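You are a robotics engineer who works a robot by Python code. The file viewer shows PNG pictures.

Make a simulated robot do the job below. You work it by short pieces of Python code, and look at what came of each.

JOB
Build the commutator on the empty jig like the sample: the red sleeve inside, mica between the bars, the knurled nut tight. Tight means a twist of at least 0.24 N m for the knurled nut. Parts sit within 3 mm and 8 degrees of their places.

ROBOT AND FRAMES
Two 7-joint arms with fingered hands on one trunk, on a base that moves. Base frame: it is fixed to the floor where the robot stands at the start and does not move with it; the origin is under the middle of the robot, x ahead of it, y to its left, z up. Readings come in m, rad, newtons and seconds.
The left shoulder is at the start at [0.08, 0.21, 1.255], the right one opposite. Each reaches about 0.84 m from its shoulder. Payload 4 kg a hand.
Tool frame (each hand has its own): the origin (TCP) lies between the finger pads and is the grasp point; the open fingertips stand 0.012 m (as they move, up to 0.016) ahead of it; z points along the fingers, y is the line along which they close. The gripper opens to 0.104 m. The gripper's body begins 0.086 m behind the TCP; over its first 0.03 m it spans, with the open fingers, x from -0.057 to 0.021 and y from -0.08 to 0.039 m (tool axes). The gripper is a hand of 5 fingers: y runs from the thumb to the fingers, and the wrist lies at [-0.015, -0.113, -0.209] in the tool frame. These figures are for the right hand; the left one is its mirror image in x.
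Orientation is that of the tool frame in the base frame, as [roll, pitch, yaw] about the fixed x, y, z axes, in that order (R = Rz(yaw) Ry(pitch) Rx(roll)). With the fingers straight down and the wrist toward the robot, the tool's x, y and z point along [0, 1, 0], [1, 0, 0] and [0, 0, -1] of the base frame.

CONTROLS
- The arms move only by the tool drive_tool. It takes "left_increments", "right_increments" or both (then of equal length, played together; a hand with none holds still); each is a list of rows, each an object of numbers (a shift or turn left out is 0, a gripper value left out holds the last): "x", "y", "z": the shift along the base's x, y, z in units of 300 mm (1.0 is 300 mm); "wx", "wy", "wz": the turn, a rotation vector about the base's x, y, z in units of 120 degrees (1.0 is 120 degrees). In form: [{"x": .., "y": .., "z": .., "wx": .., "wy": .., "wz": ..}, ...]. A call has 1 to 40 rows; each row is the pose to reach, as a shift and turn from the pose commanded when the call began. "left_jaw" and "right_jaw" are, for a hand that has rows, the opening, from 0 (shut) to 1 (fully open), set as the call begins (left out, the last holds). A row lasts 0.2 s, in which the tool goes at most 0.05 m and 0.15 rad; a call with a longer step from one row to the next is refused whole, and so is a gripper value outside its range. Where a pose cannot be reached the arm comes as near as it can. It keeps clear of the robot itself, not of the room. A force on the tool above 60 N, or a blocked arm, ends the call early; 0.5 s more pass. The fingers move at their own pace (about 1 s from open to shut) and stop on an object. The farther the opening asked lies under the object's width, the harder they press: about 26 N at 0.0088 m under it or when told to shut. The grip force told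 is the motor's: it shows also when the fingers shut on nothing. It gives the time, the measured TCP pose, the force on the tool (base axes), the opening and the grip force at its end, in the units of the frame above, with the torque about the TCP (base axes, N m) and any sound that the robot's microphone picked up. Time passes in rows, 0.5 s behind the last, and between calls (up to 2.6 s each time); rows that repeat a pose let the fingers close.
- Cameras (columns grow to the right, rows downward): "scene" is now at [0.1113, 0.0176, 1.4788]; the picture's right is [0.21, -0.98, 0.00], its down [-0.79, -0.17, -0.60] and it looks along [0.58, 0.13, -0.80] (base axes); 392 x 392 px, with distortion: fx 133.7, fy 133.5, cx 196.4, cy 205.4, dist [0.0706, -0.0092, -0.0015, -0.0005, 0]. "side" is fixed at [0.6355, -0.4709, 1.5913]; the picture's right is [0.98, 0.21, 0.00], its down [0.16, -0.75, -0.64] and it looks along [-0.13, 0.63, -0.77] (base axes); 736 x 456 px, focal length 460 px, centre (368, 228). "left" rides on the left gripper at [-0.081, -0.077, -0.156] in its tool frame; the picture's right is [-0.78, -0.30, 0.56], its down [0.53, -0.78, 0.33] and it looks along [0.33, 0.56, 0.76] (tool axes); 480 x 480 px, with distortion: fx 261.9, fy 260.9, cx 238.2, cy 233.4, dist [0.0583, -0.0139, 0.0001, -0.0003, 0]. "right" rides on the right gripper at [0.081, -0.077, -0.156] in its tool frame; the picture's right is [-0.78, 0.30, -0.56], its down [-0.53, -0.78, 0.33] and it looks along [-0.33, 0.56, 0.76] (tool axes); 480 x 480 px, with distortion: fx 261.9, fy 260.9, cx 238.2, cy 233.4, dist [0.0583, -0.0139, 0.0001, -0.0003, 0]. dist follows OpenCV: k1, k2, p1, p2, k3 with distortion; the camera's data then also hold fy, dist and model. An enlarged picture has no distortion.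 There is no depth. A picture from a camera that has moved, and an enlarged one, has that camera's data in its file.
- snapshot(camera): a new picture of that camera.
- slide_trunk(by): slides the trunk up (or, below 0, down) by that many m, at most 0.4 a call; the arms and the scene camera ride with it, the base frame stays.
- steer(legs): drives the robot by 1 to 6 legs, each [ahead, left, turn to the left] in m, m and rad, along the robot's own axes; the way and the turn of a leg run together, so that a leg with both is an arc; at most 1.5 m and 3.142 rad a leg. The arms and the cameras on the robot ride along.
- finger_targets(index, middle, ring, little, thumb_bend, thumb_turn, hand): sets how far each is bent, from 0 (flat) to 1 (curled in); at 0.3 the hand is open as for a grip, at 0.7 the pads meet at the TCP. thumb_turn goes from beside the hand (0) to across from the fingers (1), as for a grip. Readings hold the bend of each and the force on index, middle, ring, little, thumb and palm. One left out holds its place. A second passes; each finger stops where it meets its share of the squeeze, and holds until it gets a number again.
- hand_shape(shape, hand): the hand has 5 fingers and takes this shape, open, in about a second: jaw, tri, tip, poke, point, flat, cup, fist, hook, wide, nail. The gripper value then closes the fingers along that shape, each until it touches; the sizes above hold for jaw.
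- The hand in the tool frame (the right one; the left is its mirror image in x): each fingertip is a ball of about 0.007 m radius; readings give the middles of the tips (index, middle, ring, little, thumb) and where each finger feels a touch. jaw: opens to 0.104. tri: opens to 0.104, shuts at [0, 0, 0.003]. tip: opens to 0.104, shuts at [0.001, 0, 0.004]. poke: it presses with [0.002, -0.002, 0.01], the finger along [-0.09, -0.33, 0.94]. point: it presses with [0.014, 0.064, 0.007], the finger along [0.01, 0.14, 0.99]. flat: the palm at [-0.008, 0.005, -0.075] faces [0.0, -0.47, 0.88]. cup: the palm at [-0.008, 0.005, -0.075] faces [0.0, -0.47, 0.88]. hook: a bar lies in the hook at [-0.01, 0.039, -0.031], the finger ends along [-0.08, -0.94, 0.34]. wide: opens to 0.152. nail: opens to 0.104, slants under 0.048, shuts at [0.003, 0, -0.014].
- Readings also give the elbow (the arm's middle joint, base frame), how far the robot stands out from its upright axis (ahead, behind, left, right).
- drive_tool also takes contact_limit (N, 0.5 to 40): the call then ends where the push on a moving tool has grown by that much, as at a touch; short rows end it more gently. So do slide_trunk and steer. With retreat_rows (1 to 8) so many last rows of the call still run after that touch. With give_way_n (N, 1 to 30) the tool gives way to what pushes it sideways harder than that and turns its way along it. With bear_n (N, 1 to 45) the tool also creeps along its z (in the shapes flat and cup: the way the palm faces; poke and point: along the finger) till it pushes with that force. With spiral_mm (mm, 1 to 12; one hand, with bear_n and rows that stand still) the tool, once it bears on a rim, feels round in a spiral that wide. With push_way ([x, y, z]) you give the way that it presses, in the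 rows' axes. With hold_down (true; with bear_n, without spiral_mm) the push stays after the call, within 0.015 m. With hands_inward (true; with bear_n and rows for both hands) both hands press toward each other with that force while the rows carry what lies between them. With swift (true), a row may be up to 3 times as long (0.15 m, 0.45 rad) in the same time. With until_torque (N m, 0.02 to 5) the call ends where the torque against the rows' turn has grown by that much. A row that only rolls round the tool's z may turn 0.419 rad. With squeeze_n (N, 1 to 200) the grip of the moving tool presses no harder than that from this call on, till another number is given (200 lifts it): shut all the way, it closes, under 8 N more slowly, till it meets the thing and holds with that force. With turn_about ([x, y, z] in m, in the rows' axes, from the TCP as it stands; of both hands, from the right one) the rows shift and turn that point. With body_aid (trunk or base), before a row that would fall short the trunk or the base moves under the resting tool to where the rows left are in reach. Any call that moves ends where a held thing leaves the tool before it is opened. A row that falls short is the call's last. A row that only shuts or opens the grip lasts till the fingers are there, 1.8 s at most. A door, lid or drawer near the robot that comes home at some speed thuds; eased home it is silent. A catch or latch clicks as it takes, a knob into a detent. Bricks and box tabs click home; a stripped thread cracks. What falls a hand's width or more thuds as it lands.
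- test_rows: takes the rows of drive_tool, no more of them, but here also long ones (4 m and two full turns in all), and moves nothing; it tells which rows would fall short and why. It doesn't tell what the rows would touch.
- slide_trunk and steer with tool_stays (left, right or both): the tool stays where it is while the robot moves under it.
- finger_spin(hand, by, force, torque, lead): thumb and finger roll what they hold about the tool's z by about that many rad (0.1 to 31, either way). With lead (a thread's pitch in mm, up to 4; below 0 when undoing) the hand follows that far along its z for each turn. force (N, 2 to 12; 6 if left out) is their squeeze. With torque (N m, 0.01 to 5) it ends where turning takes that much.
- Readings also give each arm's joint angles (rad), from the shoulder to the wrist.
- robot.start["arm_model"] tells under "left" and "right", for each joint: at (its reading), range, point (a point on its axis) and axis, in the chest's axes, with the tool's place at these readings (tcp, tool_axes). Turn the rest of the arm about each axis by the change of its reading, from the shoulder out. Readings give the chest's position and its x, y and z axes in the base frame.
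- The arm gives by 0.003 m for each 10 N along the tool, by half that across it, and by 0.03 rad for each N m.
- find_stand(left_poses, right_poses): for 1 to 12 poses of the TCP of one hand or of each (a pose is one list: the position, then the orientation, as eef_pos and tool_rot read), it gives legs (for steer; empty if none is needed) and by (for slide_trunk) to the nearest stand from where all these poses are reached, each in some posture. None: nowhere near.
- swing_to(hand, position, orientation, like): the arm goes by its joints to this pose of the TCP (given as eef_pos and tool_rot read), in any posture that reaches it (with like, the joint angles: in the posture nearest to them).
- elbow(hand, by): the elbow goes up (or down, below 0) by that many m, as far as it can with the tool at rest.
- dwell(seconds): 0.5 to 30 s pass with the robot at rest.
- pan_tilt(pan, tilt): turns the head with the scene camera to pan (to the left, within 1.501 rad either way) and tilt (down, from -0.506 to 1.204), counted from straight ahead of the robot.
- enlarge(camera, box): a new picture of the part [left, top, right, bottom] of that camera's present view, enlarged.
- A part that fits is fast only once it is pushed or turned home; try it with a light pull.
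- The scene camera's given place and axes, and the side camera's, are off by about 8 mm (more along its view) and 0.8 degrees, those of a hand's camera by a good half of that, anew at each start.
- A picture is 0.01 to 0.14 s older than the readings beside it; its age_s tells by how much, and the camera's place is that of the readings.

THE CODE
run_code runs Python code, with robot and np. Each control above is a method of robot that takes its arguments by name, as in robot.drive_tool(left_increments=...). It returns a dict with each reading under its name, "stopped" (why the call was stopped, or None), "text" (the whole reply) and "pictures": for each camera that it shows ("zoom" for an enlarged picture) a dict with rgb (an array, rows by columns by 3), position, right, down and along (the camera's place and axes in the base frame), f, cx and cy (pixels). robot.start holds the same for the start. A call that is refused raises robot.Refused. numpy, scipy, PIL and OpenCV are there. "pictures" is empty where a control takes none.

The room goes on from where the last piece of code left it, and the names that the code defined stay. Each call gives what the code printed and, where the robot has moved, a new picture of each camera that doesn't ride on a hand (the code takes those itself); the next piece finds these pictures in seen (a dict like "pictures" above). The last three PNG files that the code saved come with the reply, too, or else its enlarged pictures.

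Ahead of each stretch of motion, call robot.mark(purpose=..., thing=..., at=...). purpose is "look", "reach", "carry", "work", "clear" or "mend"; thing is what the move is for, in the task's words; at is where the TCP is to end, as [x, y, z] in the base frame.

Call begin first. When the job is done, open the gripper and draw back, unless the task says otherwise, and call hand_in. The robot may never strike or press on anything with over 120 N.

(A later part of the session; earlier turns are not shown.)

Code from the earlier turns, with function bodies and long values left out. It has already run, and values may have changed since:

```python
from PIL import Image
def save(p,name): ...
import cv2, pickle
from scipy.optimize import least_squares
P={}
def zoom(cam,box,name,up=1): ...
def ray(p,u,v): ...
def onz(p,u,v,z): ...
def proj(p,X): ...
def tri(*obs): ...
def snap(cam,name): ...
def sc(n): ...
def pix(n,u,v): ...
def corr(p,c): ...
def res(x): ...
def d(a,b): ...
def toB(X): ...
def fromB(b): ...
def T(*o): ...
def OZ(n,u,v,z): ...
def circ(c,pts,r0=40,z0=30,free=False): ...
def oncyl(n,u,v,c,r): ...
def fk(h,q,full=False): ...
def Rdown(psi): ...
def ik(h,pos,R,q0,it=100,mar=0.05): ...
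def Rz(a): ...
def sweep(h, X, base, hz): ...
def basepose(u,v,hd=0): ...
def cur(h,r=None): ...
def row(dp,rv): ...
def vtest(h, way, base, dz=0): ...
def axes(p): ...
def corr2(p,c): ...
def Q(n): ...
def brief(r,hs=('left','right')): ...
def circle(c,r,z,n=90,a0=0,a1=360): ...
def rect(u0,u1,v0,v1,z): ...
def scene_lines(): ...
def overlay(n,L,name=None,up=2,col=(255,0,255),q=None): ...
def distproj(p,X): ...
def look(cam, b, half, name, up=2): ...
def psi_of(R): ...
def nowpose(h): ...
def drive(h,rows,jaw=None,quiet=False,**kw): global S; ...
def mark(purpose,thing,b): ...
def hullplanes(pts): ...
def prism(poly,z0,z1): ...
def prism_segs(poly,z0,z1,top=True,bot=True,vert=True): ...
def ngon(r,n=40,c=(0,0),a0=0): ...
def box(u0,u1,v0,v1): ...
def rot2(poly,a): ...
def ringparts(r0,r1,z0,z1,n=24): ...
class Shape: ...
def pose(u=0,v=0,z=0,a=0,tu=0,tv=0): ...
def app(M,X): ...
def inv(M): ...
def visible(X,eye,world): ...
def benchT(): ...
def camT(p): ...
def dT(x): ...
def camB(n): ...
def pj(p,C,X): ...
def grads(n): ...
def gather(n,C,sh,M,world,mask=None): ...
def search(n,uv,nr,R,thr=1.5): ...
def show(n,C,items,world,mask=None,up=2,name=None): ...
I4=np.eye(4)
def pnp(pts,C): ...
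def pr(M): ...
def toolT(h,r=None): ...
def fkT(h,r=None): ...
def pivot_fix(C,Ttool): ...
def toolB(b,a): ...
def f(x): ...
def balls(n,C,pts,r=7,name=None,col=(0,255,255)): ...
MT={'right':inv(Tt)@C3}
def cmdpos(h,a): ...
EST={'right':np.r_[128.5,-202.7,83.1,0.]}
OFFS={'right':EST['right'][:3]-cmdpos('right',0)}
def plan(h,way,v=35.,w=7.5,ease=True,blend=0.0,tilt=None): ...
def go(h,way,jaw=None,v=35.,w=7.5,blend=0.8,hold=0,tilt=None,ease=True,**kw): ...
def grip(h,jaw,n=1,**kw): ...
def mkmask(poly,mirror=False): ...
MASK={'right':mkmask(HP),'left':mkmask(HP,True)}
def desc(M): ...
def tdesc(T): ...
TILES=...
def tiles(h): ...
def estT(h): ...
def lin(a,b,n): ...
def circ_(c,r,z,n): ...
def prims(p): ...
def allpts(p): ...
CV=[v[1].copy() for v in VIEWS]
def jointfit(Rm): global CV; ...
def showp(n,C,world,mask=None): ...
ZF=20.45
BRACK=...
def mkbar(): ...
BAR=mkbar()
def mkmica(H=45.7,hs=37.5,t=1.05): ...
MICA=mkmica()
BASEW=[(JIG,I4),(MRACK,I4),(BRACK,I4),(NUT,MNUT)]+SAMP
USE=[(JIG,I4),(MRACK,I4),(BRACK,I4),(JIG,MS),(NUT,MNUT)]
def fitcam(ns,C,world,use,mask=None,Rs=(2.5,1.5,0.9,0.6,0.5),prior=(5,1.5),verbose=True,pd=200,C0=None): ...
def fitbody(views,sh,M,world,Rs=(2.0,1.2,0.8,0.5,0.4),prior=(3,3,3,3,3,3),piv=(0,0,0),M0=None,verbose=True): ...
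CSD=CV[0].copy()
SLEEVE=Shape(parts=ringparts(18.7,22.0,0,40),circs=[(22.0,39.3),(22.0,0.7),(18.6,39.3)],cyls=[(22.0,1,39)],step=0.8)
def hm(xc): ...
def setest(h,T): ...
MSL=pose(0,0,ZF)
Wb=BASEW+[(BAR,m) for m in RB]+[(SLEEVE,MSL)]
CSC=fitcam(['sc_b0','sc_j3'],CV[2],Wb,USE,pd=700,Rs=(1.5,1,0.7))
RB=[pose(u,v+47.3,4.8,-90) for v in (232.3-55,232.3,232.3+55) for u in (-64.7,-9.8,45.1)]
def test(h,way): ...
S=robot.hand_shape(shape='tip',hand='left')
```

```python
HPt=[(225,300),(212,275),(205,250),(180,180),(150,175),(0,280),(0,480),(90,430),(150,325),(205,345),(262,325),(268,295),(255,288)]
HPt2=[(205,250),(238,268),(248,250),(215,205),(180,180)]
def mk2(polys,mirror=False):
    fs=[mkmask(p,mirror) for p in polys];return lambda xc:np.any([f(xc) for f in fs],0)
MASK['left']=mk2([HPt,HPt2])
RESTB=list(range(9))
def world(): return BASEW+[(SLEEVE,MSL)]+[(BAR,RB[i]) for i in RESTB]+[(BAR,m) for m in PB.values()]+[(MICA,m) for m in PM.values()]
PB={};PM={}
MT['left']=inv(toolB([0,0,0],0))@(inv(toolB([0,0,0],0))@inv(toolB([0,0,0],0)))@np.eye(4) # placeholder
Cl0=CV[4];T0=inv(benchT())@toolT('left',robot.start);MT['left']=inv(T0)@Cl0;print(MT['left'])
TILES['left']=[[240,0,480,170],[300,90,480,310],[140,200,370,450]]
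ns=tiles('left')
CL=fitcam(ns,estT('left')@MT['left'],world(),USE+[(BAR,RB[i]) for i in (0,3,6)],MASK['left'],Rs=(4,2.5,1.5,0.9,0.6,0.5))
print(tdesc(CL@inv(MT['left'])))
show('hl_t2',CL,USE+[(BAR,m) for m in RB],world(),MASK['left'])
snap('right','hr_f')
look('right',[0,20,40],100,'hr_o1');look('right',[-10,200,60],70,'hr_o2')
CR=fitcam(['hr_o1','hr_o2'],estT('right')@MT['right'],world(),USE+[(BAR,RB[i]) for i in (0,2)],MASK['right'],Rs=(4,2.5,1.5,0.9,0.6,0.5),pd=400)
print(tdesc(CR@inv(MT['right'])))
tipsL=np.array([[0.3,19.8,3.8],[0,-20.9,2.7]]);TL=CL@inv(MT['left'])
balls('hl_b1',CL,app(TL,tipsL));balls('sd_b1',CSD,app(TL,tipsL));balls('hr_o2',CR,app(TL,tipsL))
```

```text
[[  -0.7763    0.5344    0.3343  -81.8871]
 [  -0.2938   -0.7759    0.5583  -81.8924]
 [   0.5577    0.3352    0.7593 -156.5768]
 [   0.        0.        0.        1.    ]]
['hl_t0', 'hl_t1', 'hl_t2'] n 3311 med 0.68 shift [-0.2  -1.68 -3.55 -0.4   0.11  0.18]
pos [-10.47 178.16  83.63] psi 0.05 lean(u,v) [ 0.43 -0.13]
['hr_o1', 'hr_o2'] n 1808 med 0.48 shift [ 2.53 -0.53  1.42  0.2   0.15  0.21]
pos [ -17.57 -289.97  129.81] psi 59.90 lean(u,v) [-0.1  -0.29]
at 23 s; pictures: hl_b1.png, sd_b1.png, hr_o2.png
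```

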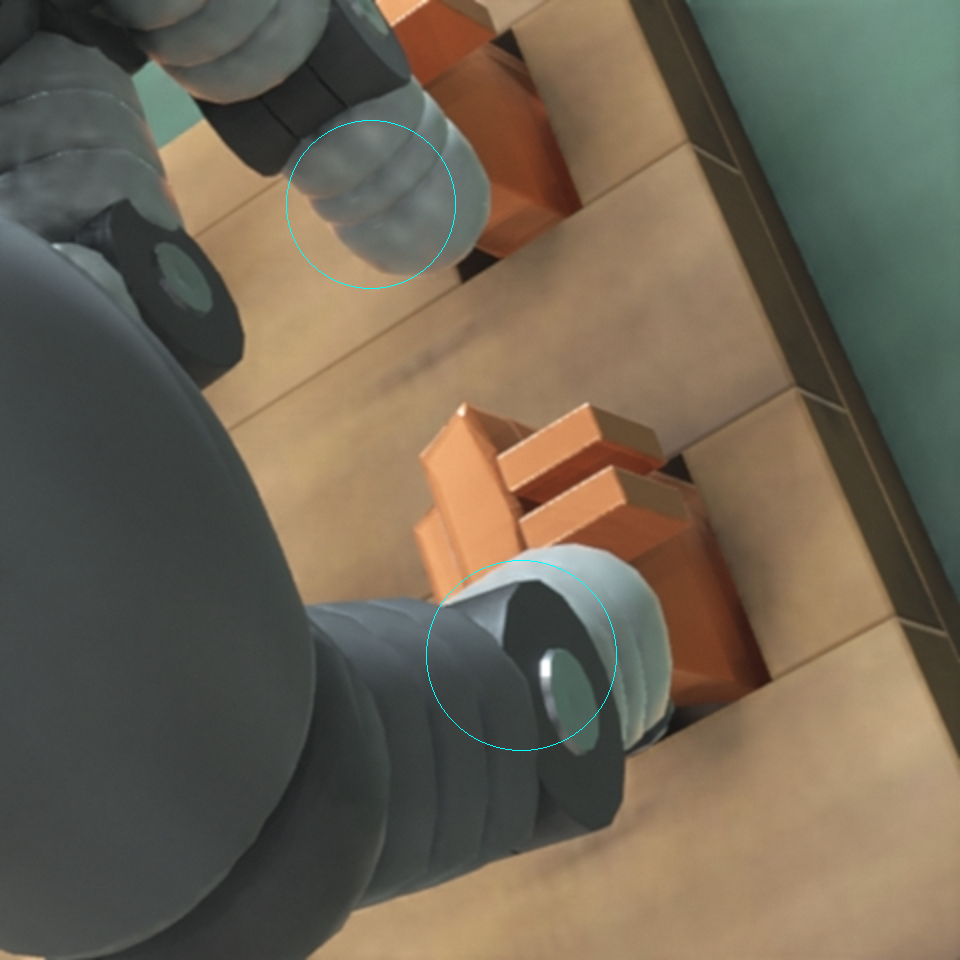

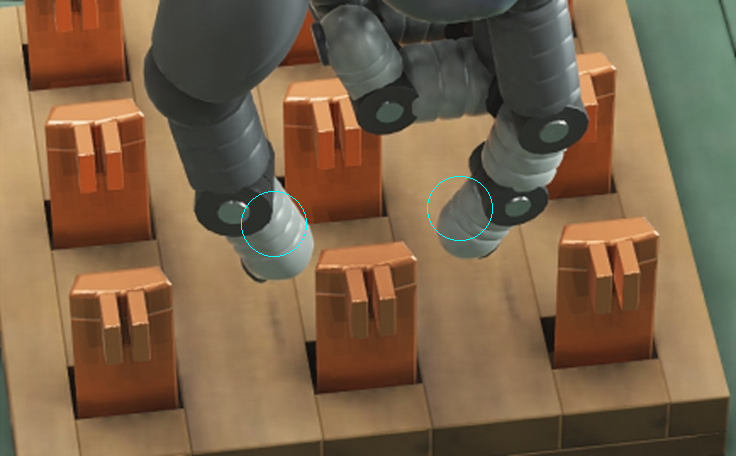

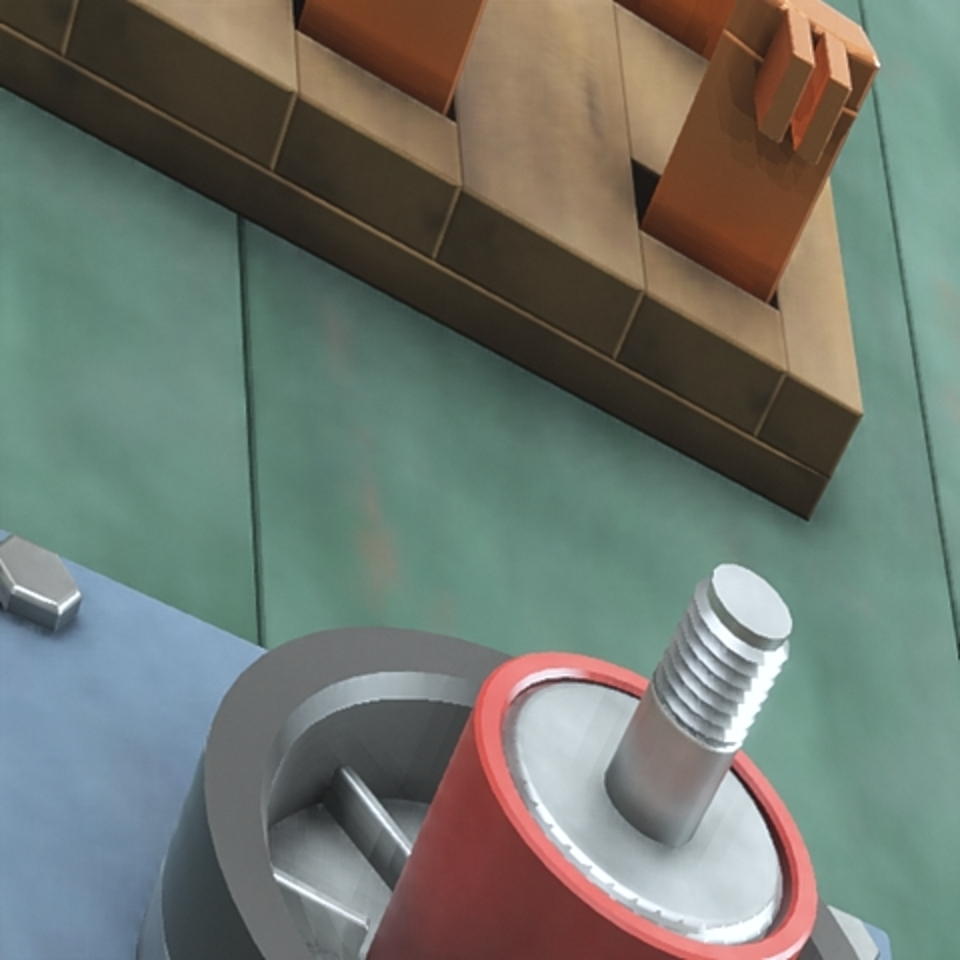

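```python
def triB(*o):
    A=np.zeros((3,3));b=np.zeros(3);rays=[]
    for n,C,u,v in o:
        p=P[n];s_=1 if p['rgb'].shape[1]>600 else 2
        d=C[:3,:3]@np.array([(u/s_-p['cx'])/p['f'],(v/s_-p['cy'])/p['f'],1]);d/=np.linalg.norm(d);M_=np.eye(3)-np.outer(d,d);A+=M_;b+=M_@C[:3,3];rays.append((C[:3,3],d))
    X=np.linalg.solve(A,b);return X,np.round([np.linalg.norm(np.cross(X-c,d)) for c,d in rays],2)
ti=triB(('hl_b1',CL,410,195),('sd_b1',CSD,469,229));tt=triB(('hl_b1',CL,574,642),('sd_b1',CSD,281,247));print(ti,tt)
c=(ti[0]+tt[0])/2-app(toolB([0,0,0],0),tipsL.mean(0));print(c,cmdpos('left',0))
TL=toolB(c,0.05);MT['left']=inv(TL)@CL;print(MT['left'])
balls('hl_b1',CL,app(TL,tipsL));balls('sd_b1',CSD,app(TL,tipsL))
show('hl_t2',CL,USE+[(BAR,m) for m in RB],world(),MASK['left'])
for i in (0,1,3): print(desc(fitbody([('hl_t2',CL,MASK['left']),('hl_b1',CL,MASK['left']),('sd_b1',CSD,None)],BAR,RB[i],[(BRACK,I4)],Rs=(1.2,0.8,0.6),prior=(1,1,1,0.3,0.3,2),piv=(35,0,45))),desc(RB[i]))
```

```text
(array([ 11.2481, 177.3847,  74.284 ]), array([0.07, 0.07])) (array([-30.2121, 176.6349,  75.2857]), array([0.1, 0.1]))
[ -8.932  176.8598  78.0348] [ -9.9027 179.3834  80.88  ]
[[  -0.775     0.5353    0.336   -80.9406]
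 [  -0.298    -0.7783    0.5526  -82.2642]
 [   0.5573    0.3282    0.7627 -162.5879]
 [   0.        0.        0.        1.    ]]
 body n [304, 328] med 0.95 change [ 0.05 -0.2   0.1  -0.    0.14  1.14]
pos [-65.83 224.48   6.55] yaw -88.47 lean(u,v) [ 0.06 -0.28] pos [-64.93 224.44   6.37] yaw -89.61 lean(u,v) [ 0.05 -0.14]
 body n [143, 182, 324] med 0.94 change [-0.01 -0.02 -0.06  0.01  0.09  0.29]
pos [-10.74 224.51   6.28] yaw -88.89 lean(u,v) [ 0.05 -0.2 ] pos [-10.55 224.42   6.28] yaw -89.18 lean(u,v) [ 0.05 -0.11]
 body n [307, 313] med 0.93 change [-0.34 -0.13  0.03  0.01  0.26  0.96]
pos [-65.45 279.61   6.23] yaw -88.99 lean(u,v) [ 0.1  -0.35] pos [-64.74 279.07   6.04] yaw -89.95 lean(u,v) [ 0.11 -0.09]
at 23 s; pictures: scene, side, hl_b1.png, sd_b1.png, hl_t2.png
```

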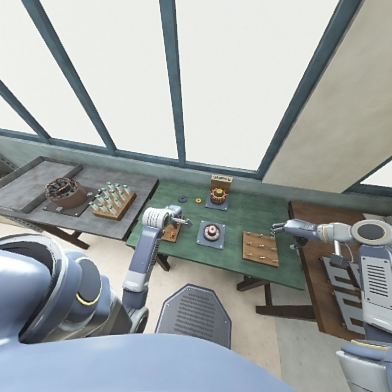

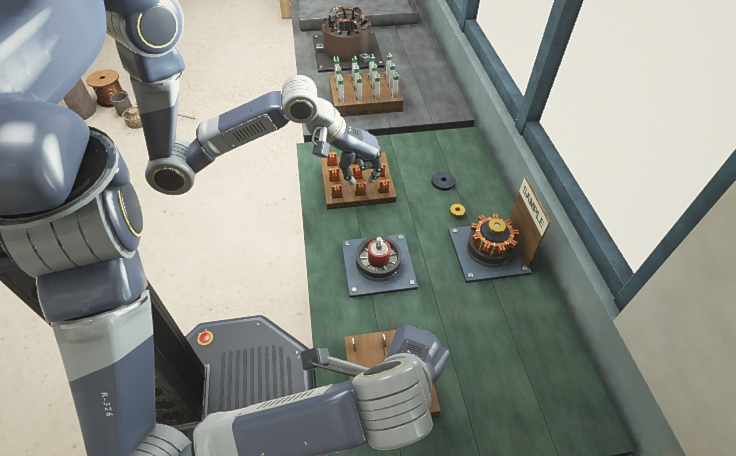

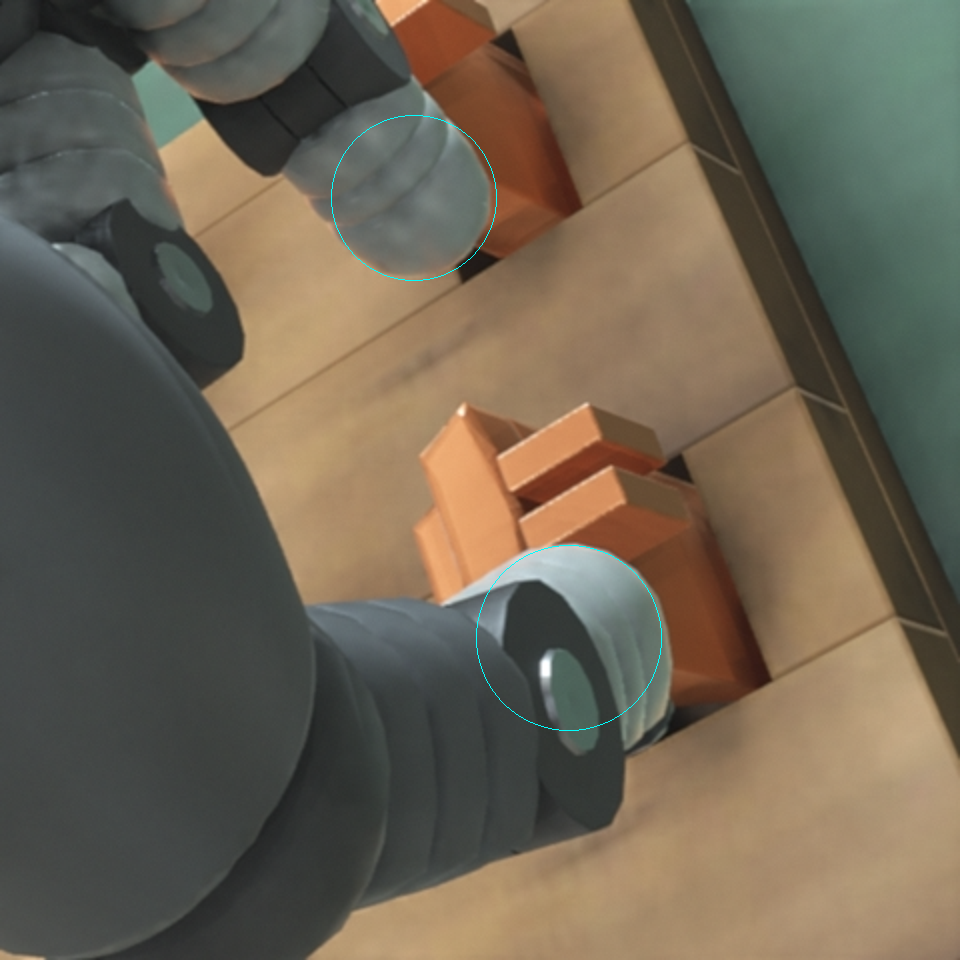

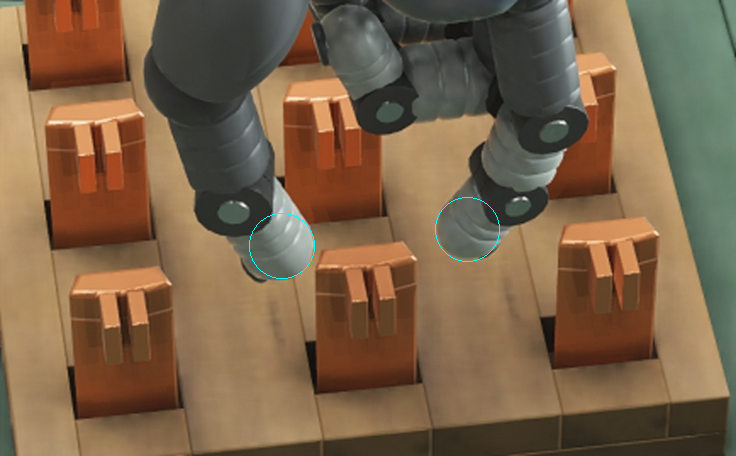

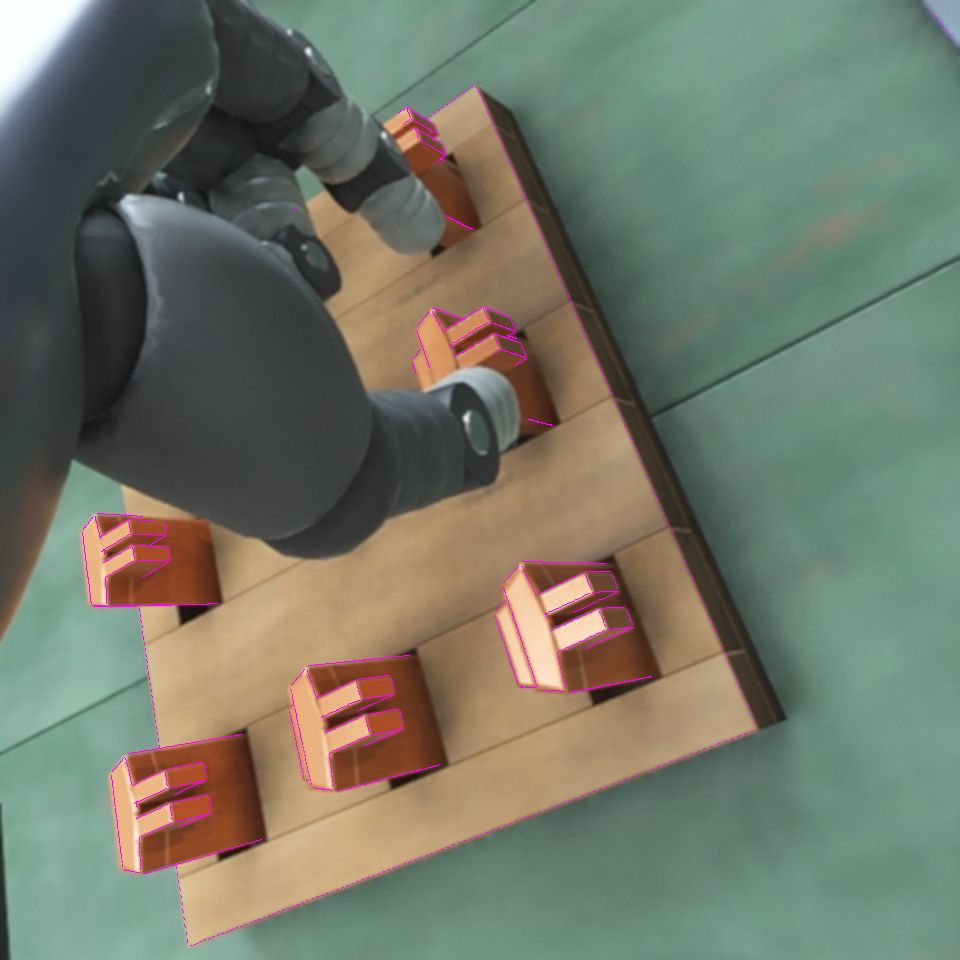

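```python
setest('left',TL)
go('left',[([-9.8,180.2,72],0),([-9.8,180.2,54.2],0)],v=12,blend=0.4)
grip('left',0.0,squeeze_n=26)
print(S['left_touch'] if 'left_touch' in S else '')
look('left',[-10,185,45],35,'hl_b2');look('side',[-10,185,45],45,'sd_b2')
```

```text
t 24.9 stopped None
left B [-10.5 181.3  57.5] psi 0.07 tilt [-0.09  0.23] F [0.0, 0.6, 0.0] T [-0.04, -0.01, 0.0] open 0.028 grip 0.1
  >> ["left joints allow a turn about the tool's z of: [3.84, -1.222]"]
t 26.8 stopped None
left B [-11.  181.3  57.8] psi 0.07 tilt [-0.09  0.23] F [0.8, -0.4, 0.4] T [0.01, -0.06, 0.05] open 0.0064 grip 25.8
  >> ["left joints allow a turn about the tool's z of: [3.84, -1.222]"]
  fingers [24.5, 0.0, 0.0, 0.0, 24.3, 0.0] tips [[-1.2, 10.2, 3.5], [7.6, -3.0, -54.0], [2.0, -7.6, 2.7]]
[[-0.0009, 0.0068, 0.0036], None, None, None, [0.0009, -0.0034, 0.0018]]
at 27 s; pictures: scene, side, hl_b2.png, sd_b2.png
```

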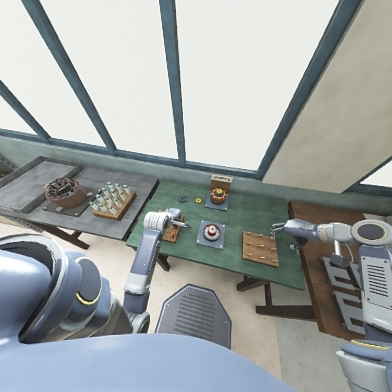

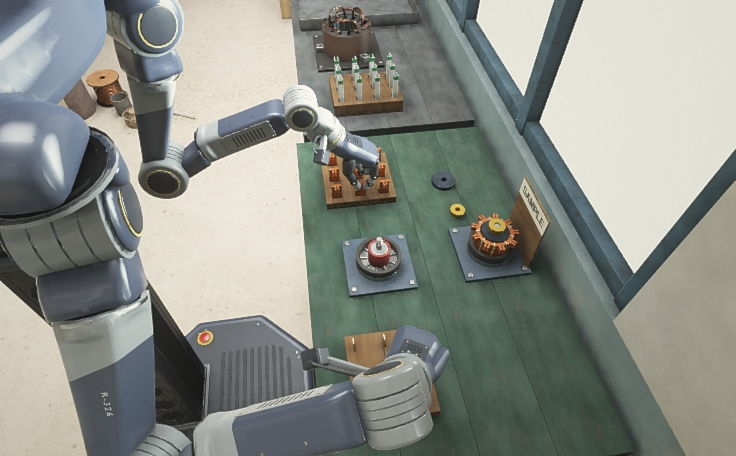

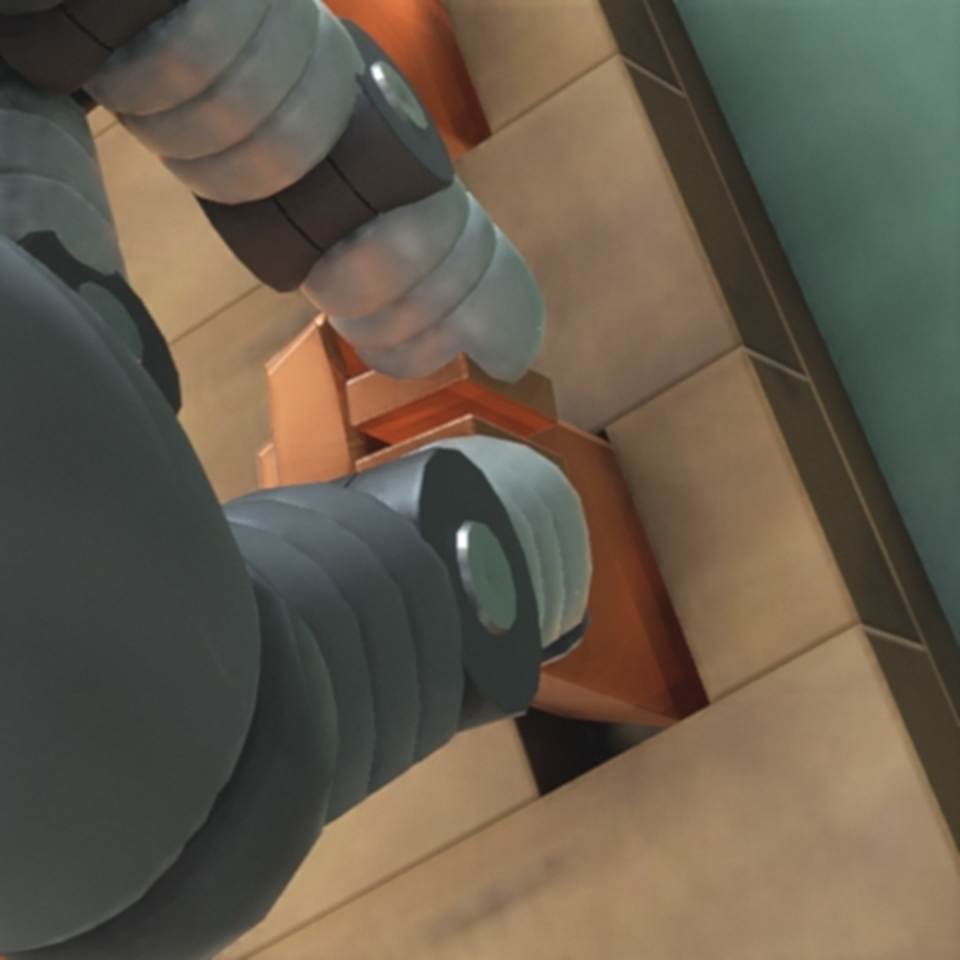

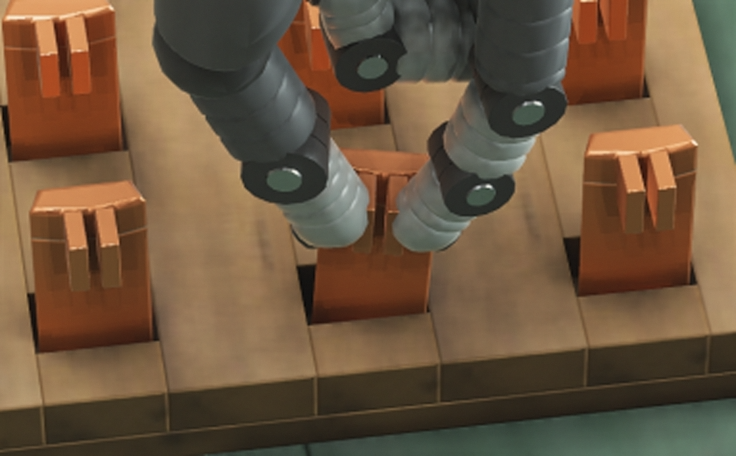

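```python
def locate(h,extra=(),Rs=(2.5,1.5,0.9,0.6,0.5),held=(),guess=None,verbose=True):
    ns=tiles(h);W=world()+list(held)
    C=fitcam(ns,(estT(h) if guess is None else guess)@MT[h],W,USE+list(extra),MASK[h],Rs=Rs,prior=(5,1.0),verbose=verbose);T=C@inv(MT[h])
    if verbose: print(h,tdesc(T),'EST',EST[h].round(2))
    return C,T
HPl=[(222,290),(212,275),(205,250),(180,180),(150,175),(0,280),(0,480),(90,430),(150,325),(205,338),(250,312),(259,300),(257,282),(243,276)]
HPl2=[(205,250),(224,260),(232,267),(250,266),(252,255),(222,205),(180,180)]
MASKC={'left':mk2([HPl,HPl2])}
MASK['left']=mk2([HPt,HPt2,HPl,HPl2])
RESTB.remove(1)
CL,TL=locate('left',[(BAR,RB[i]) for i in (0,3,6)])
best=[]
for dy in (-10,-5,0,5,10):
    M=fitbody([('hl_b2',CL,MASKC['left']),('sd_b2',CSD,None)],BAR,RB[1]@dT([35,0,45,0,0,0])@dT([0,0,0,0,0,dy])@dT([-35,0,-45,0,0,0]),[(BRACK,I4)],Rs=(1.5,1.2,0.8,0.6),prior=(3,3,1,5,5,10),piv=(35,0,45),M0=RB[1]);best.append(M)
```

```text
['hl_t0', 'hl_t1', 'hl_t2'] n 2932 med 0.68 shift [-1.01 -0.84 -0.81  0.02 -0.11 -0.08]
left pos [ -9.29 180.23  55.62] psi 0.08 lean(u,v) [-0.1  -0.03] EST [ -9.8 180.2  54.2   0. ]
 body n [82, 184] med 1.3 change [ -1.48   0.75   0.51   1.88   0.21 -14.31]
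 body n [95, 183] med 1.26 change [ -1.03   1.52   0.89  -0.26  -0.2  -12.77]
 body n [92, 158] med 1.64 change [-0.08  0.9   0.48  1.59  4.62 -1.76]
 body n [92, 164] med 1.61 change [-0.11  0.95  0.44  1.47  4.44 -1.85]
 body n [110, 171] med 1.23 change [-0.52  2.18  0.76 -1.69  1.84 -4.64]
at 27 s; pictures: 152_zoom.png, 153_zoom.png, 154_zoom.png
```

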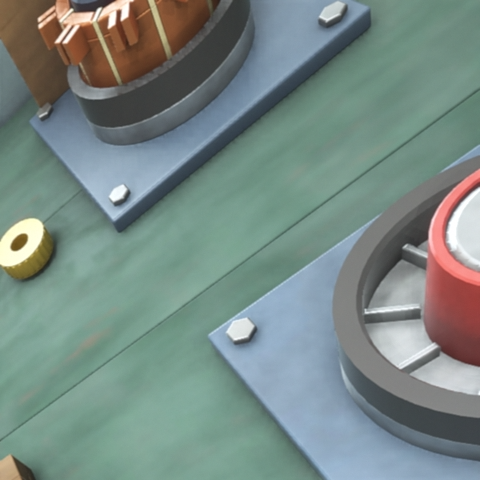

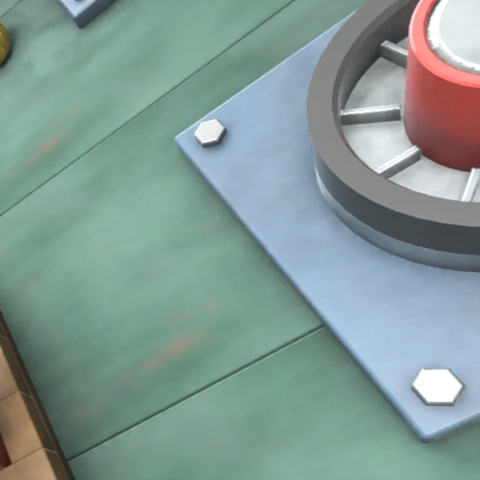

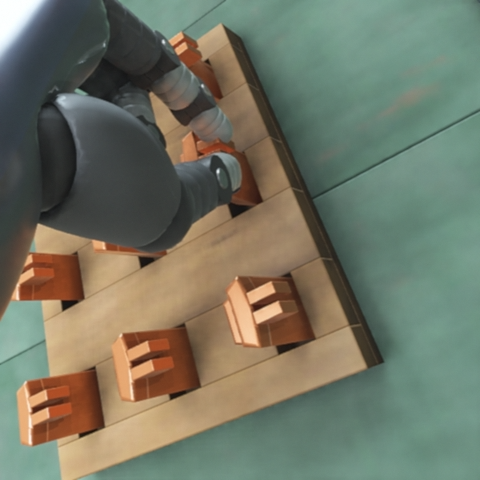

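```python
def fitpts(pts,M,prior=(3,3,1.5,8,8,20),piv=(35,0,45)):
    pv=dT([*piv,0,0,0]);f=lambda x:M@pv@dT(x)@inv(pv)
    def rs(x):
        r=[]
        for n,C,u,v,X in pts:
            s_=1 if P[n]['rgb'].shape[1]>600 else 2
            uv,xc=pj(P[n],C,app(f(x),[X]));r+=list((uv[0]-np.array([u,v])/s_)*xc[0,2]/P[n]['f']/0.3)
        return np.r_[r,x/np.array(prior)]
    s=least_squares(rs,np.zeros(6));print('pts',s.x.round(2),(s.fun[:-6]*0.3).round(2));return f(s.x)
n='hl_b2'
M=fitpts([(n,CL,321,316,[35.6,11.3,49.3]),(n,CL,267,367,[30.2,9.3,49.3]),(n,CL,468,381,[47.3,1.4,49.8]),(n,CL,464,356,[47.3,5,49.8]),(n,CL,471,416,[47.3,-1.4,49.8]),(n,CL,556,420,[47.3,1.4,38]),(n,CL,351,426,[36.8,1.4,49.8]),('sd_b2',CSD,412,153,[30.2,9.3,49.3])],RB[1])
M=fitbody([('hl_b2',CL,MASKC['left']),('sd_b2',CSD,None)],BAR,M,[(BRACK,I4)],Rs=(0.8,0.6,0.5),prior=(3,3,1,5,5,10),piv=(35,0,45),M0=RB[1]);print(desc(M))
show('hl_b2',CL,[(BAR,M),(BRACK,I4)],[(BRACK,I4),(BAR,M)],MASKC['left']);show('sd_b2',CSD,[(BAR,M),(BRACK,I4)],[(BRACK,I4),(BAR,M)])
tp=np.array(S['left_fingertips'])[[0,4]]*1000;print(app(inv(M)@TL,tp))
```

```text
pts [ 1.7   0.56  4.34 -2.74 -3.06 -9.72] [ 0.08  0.15  0.12  0.26  0.02  0.24 -0.27 -1.34  0.26  0.44  0.79  0.27 -0.11  0.86  1.   -0.65]
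 body n [115, 120] med 1.48 change [  1.28   0.81   3.53  -3.28  -2.11 -10.66]
pos [ -5.97 221.17   8.44] yaw -99.77 lean(u,v) [3.48 1.73]
[[42.0671 11.6156 42.7359]
 [41.9919 -6.486  42.5205]]
at 27 s; pictures: hl_b2.png, sd_b2.png
```

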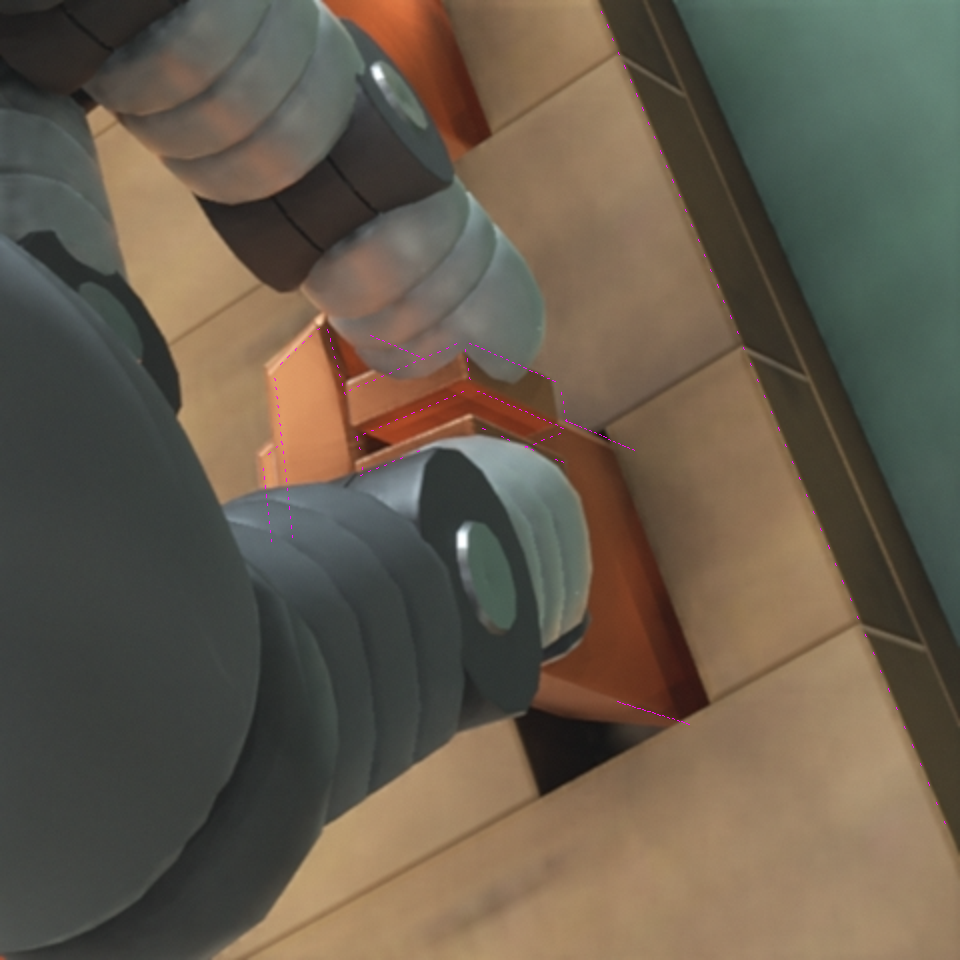

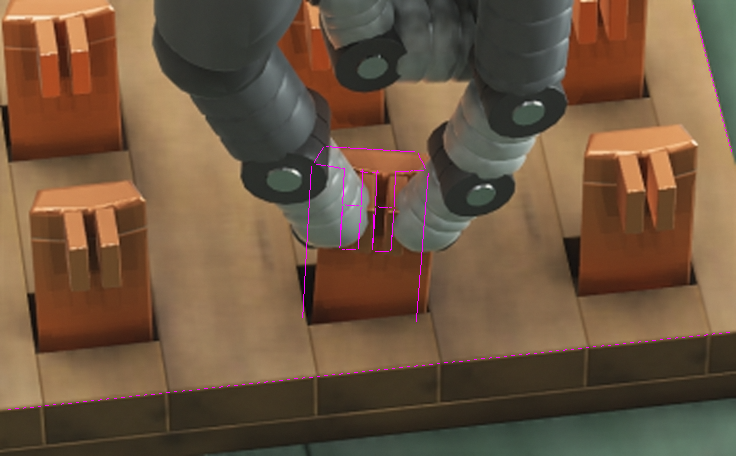

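```python
s2='sd_b2'
M=fitpts([(n,CL,321,316,[35.6,11.3,49.3]),(n,CL,267,367,[30.2,9.3,49.3]),(n,CL,468,381,[47.3,1.4,49.8]),(n,CL,471,416,[47.3,-1.4,49.8]),(n,CL,556,420,[47.3,1.4,38]),(n,CL,351,426,[36.8,1.4,49.8]),(s2,CSD,374,254,[47.3,-1.4,38]),(s2,CSD,387,255,[47.3,1.4,38]),(s2,CSD,314,322,[35.7,-11.45,13]),(s2,CSD,429,312,[35.7,11.45,13])],RB[1])
M=fitbody([('hl_b2',CL,MASKC['left']),('sd_b2',CSD,None)],BAR,M,[(BRACK,I4)],Rs=(0.6,0.5),prior=(3,3,1,5,5,10),piv=(35,0,45),M0=RB[1]);print(desc(M))
show('hl_b2',CL,[(BAR,M),(BRACK,I4)],[(BRACK,I4),(BAR,M)],MASKC['left']);show('sd_b2',CSD,[(BAR,M),(BRACK,I4)],[(BRACK,I4),(BAR,M)])
tp=np.array(S['left_fingertips'])[[0,4]]*1000;print(app(inv(M)@TL,tp),app(inv(M)@TL,np.array([S['left_touch'][0],S['left_touch'][4]])*1000))
```

```text
pts [ 0.14  2.7   0.35 -2.64 -6.35 -7.03] [-0.05  0.36  0.4   0.63 -0.52 -0.44 -0.17 -0.34  0.62 -0.82  0.01  0.67 -0.38  0.3  -0.13  0.11  0.41 -1.37  0.18  0.7 ]
 body n [126, 166] med 1.16 change [-0.61  2.98  0.45 -3.7  -2.68 -7.62]
pos [ -6.   222.85   5.09] yaw -96.71 lean(u,v) [3.89 2.37]
[[44.9545  9.1611 45.5556]
 [43.9217 -8.9099 45.2486]] [[45.0533  5.7632 45.232 ]
 [44.5618 -4.6739 46.3918]]
at 27 s; pictures: hl_b2.png, sd_b2.png
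```

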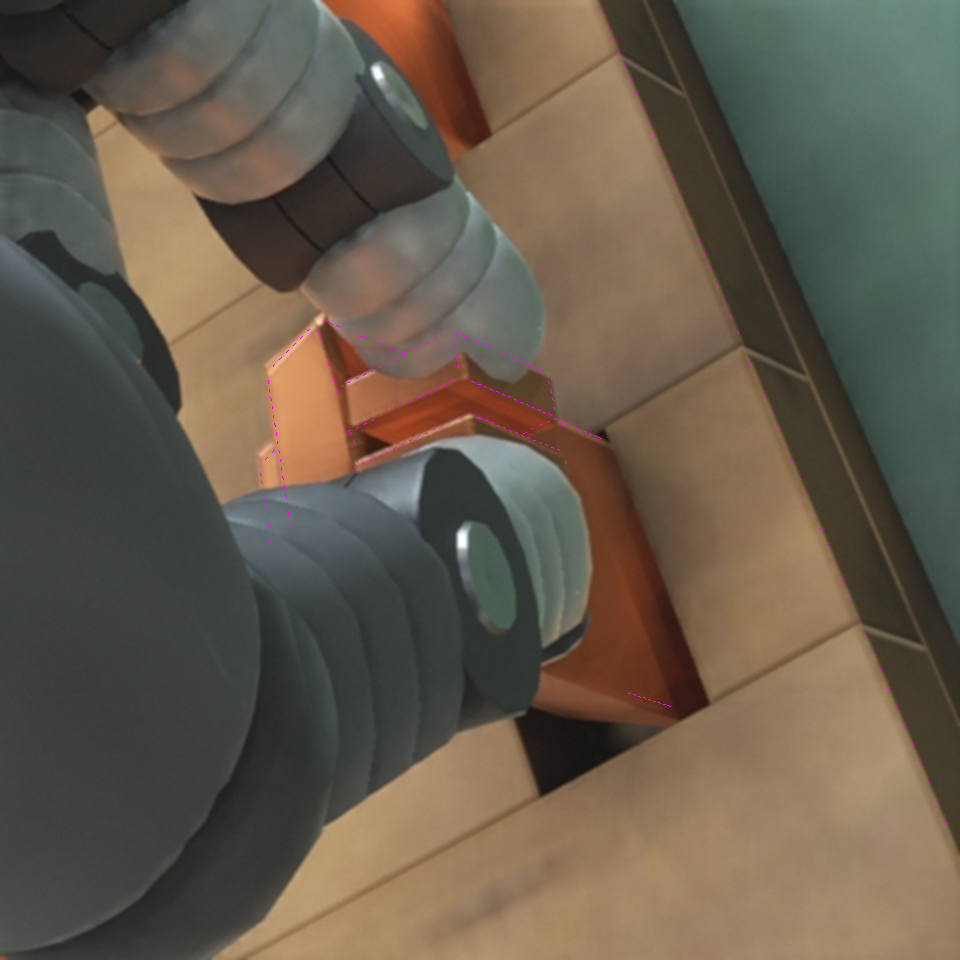

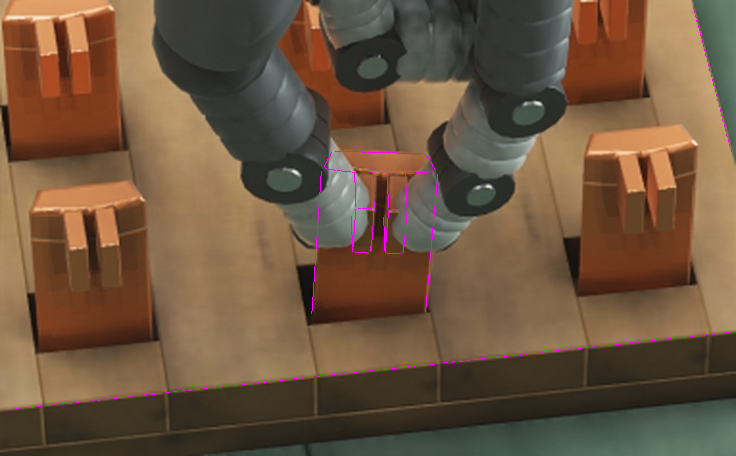

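```python
grip('left',0.0,squeeze_n=12)
print(S['left_touch'])
look('left',[-10,185,45],35,'hl_b2');look('side',[-10,185,45],45,'sd_b2')
```

```text
t 27.5 stopped None
left B [-10.4 181.6  56.9] psi 0.07 tilt [-0.09  0.23] F [1.0, 0.1, -0.7] T [0.01, -0.02, -0.04] open 0.0057 grip 13.1
  >> ["left joints allow a turn about the tool's z of: [3.84, -1.222]"]
  fingers [13.7, 0.1, 0.0, 0.0, 13.6, 0.1] tips [[-1.2, 10.2, 3.5], [8.2, -3.1, -57.9], [0.1, -9.0, 2.7]]
[[-0.0012, 0.0065, 0.0044], None, None, None, [-0.0002, -0.0049, 0.0021]]
at 27 s; pictures: scene, side, hl_b2.png, sd_b2.png
```

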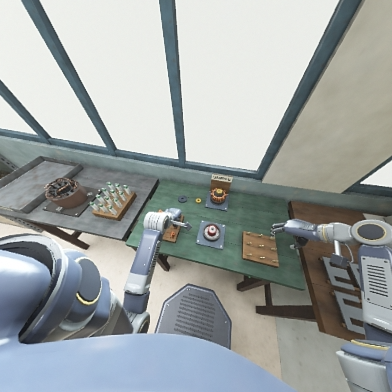

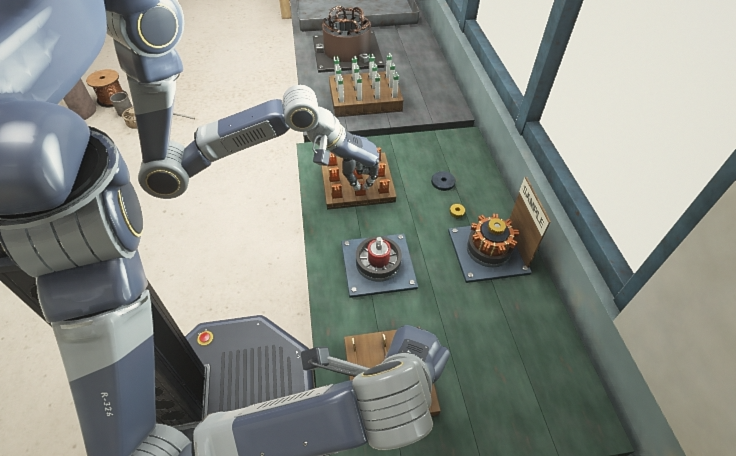

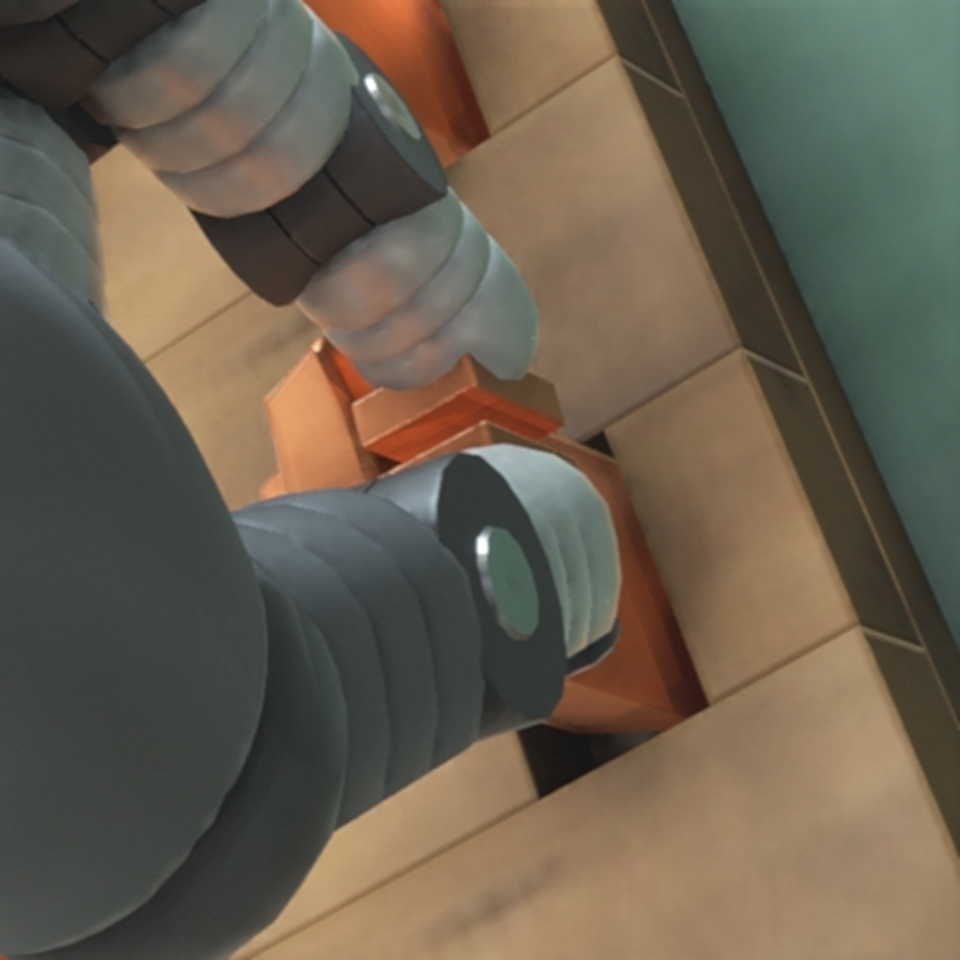

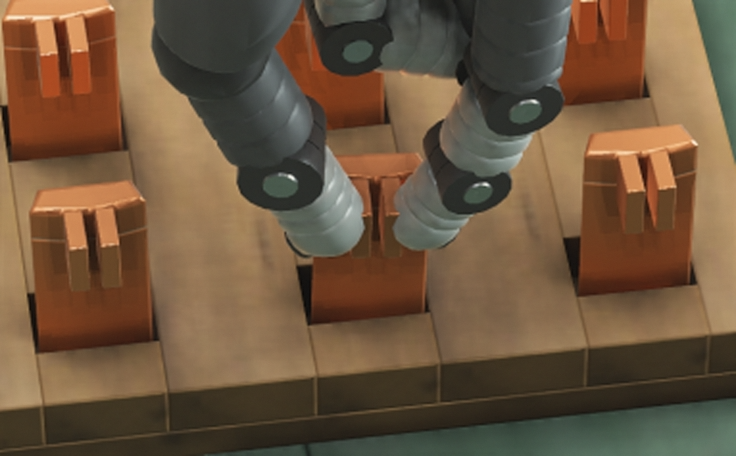

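```python
mark('carry','bar',[0,-44.3,68.5])
go('left',[([-9.8,180.2,80],0)],v=8,hold=3)
print(S['left_mean force'],S['left_touch'],S['left_finger forces'])
CL,TL=locate('left',[(BAR,RB[i]) for i in (0,3,6)])
look('left',[-10,188,60],35,'hl_b2');look('side',[-10,185,60],45,'sd_b2')
def refit(views,sh,M0,world,prior,piv,starts=((0,0,0,0,0,0),),Rs=(1.5,1.0,0.7,0.5)):
    out=[]
    for x in starts:
        pv=dT([*piv,0,0,0]);M=fitbody(views,sh,M0@pv@dT(x)@inv(pv),world,Rs=Rs,prior=prior,piv=piv,M0=M0,verbose=False)
        sc_=0;tot=0
        for n,C,mask in views:
            X,uv,nr,xc=gather(n,C,sh,M,list(world)+[(sh,M)],mask)
            if len(X)==0: continue
            mp=np.median(xc[:,2])/P[n]['f'];m,ok,g=search(n,uv,nr,max(1.5,0.5/mp));e=((m-uv)*nr).sum(1)*mp/(0.1+0.3*mp);sc_+=(ok*np.exp(-0.5*e*e)).sum();tot+=len(X)
        out.append((sc_,tot,M))
    out.sort(key=lambda o:-o[0]);print('  scores',[(int(o[0]),o[1]) for o in out[:5]]);return out[0][2]
ST=[(0,0,0,a,b,c) for a in (-3,1) for b in (-4,0,4) for c in (-4,0)]
Mg=RB[1].copy();Mg[2,3]+=25.8
M=refit([('hl_b2',CL,MASKC['left']),('sd_b2',CSD,None)],BAR,Mg,[(BRACK,I4)],(2,2,2,6,10,8),(44,0,45),ST);print(desc(M))
show('hl_b2',CL,[(BAR,M),(BRACK,I4)],[(BRACK,I4),(BAR,M)],MASKC['left']);show('sd_b2',CSD,[(BAR,M),(BRACK,I4)],[(BRACK,I4),(BAR,M)])
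```

```text
t 29.2 stopped None
left B [-10.1 183.2  83.5] psi 0.07 tilt [-0.09  0.23] F [0.0, 0.6, -1.1] T [-0.03, 0.03, 0.03] open 0.0061 grip 12.3
  >> ["left joints allow a turn about the tool's z of: [3.84, -1.222]"]
[0.03, 0.08, -0.9] [[-0.0017, 0.0061, 0.0034], None, None, None, [-0.0009, -0.0041, 0.0028]] [10.8, 0.1, 0.0, 0.1, 10.8, 0.0]
['hl_t0', 'hl_t1', 'hl_t2'] n 3281 med 0.65 shift [-1.92 -0.73  0.33  0.04 -0.02 -0.06]
left pos [ -8.48 181.38  81.02] psi 0.04 lean(u,v) [-0.06  0.03] EST [ -9.8 180.2  80.    0. ]
  scores [(180, 516), (176, 518), (170, 505), (170, 505), (169, 520)]
pos [ -7.38 226.98  30.16] yaw -92.74 lean(u,v) [ 1.16 -1.25]
at 29 s; pictures: scene, side, hl_b2.png, sd_b2.png
```

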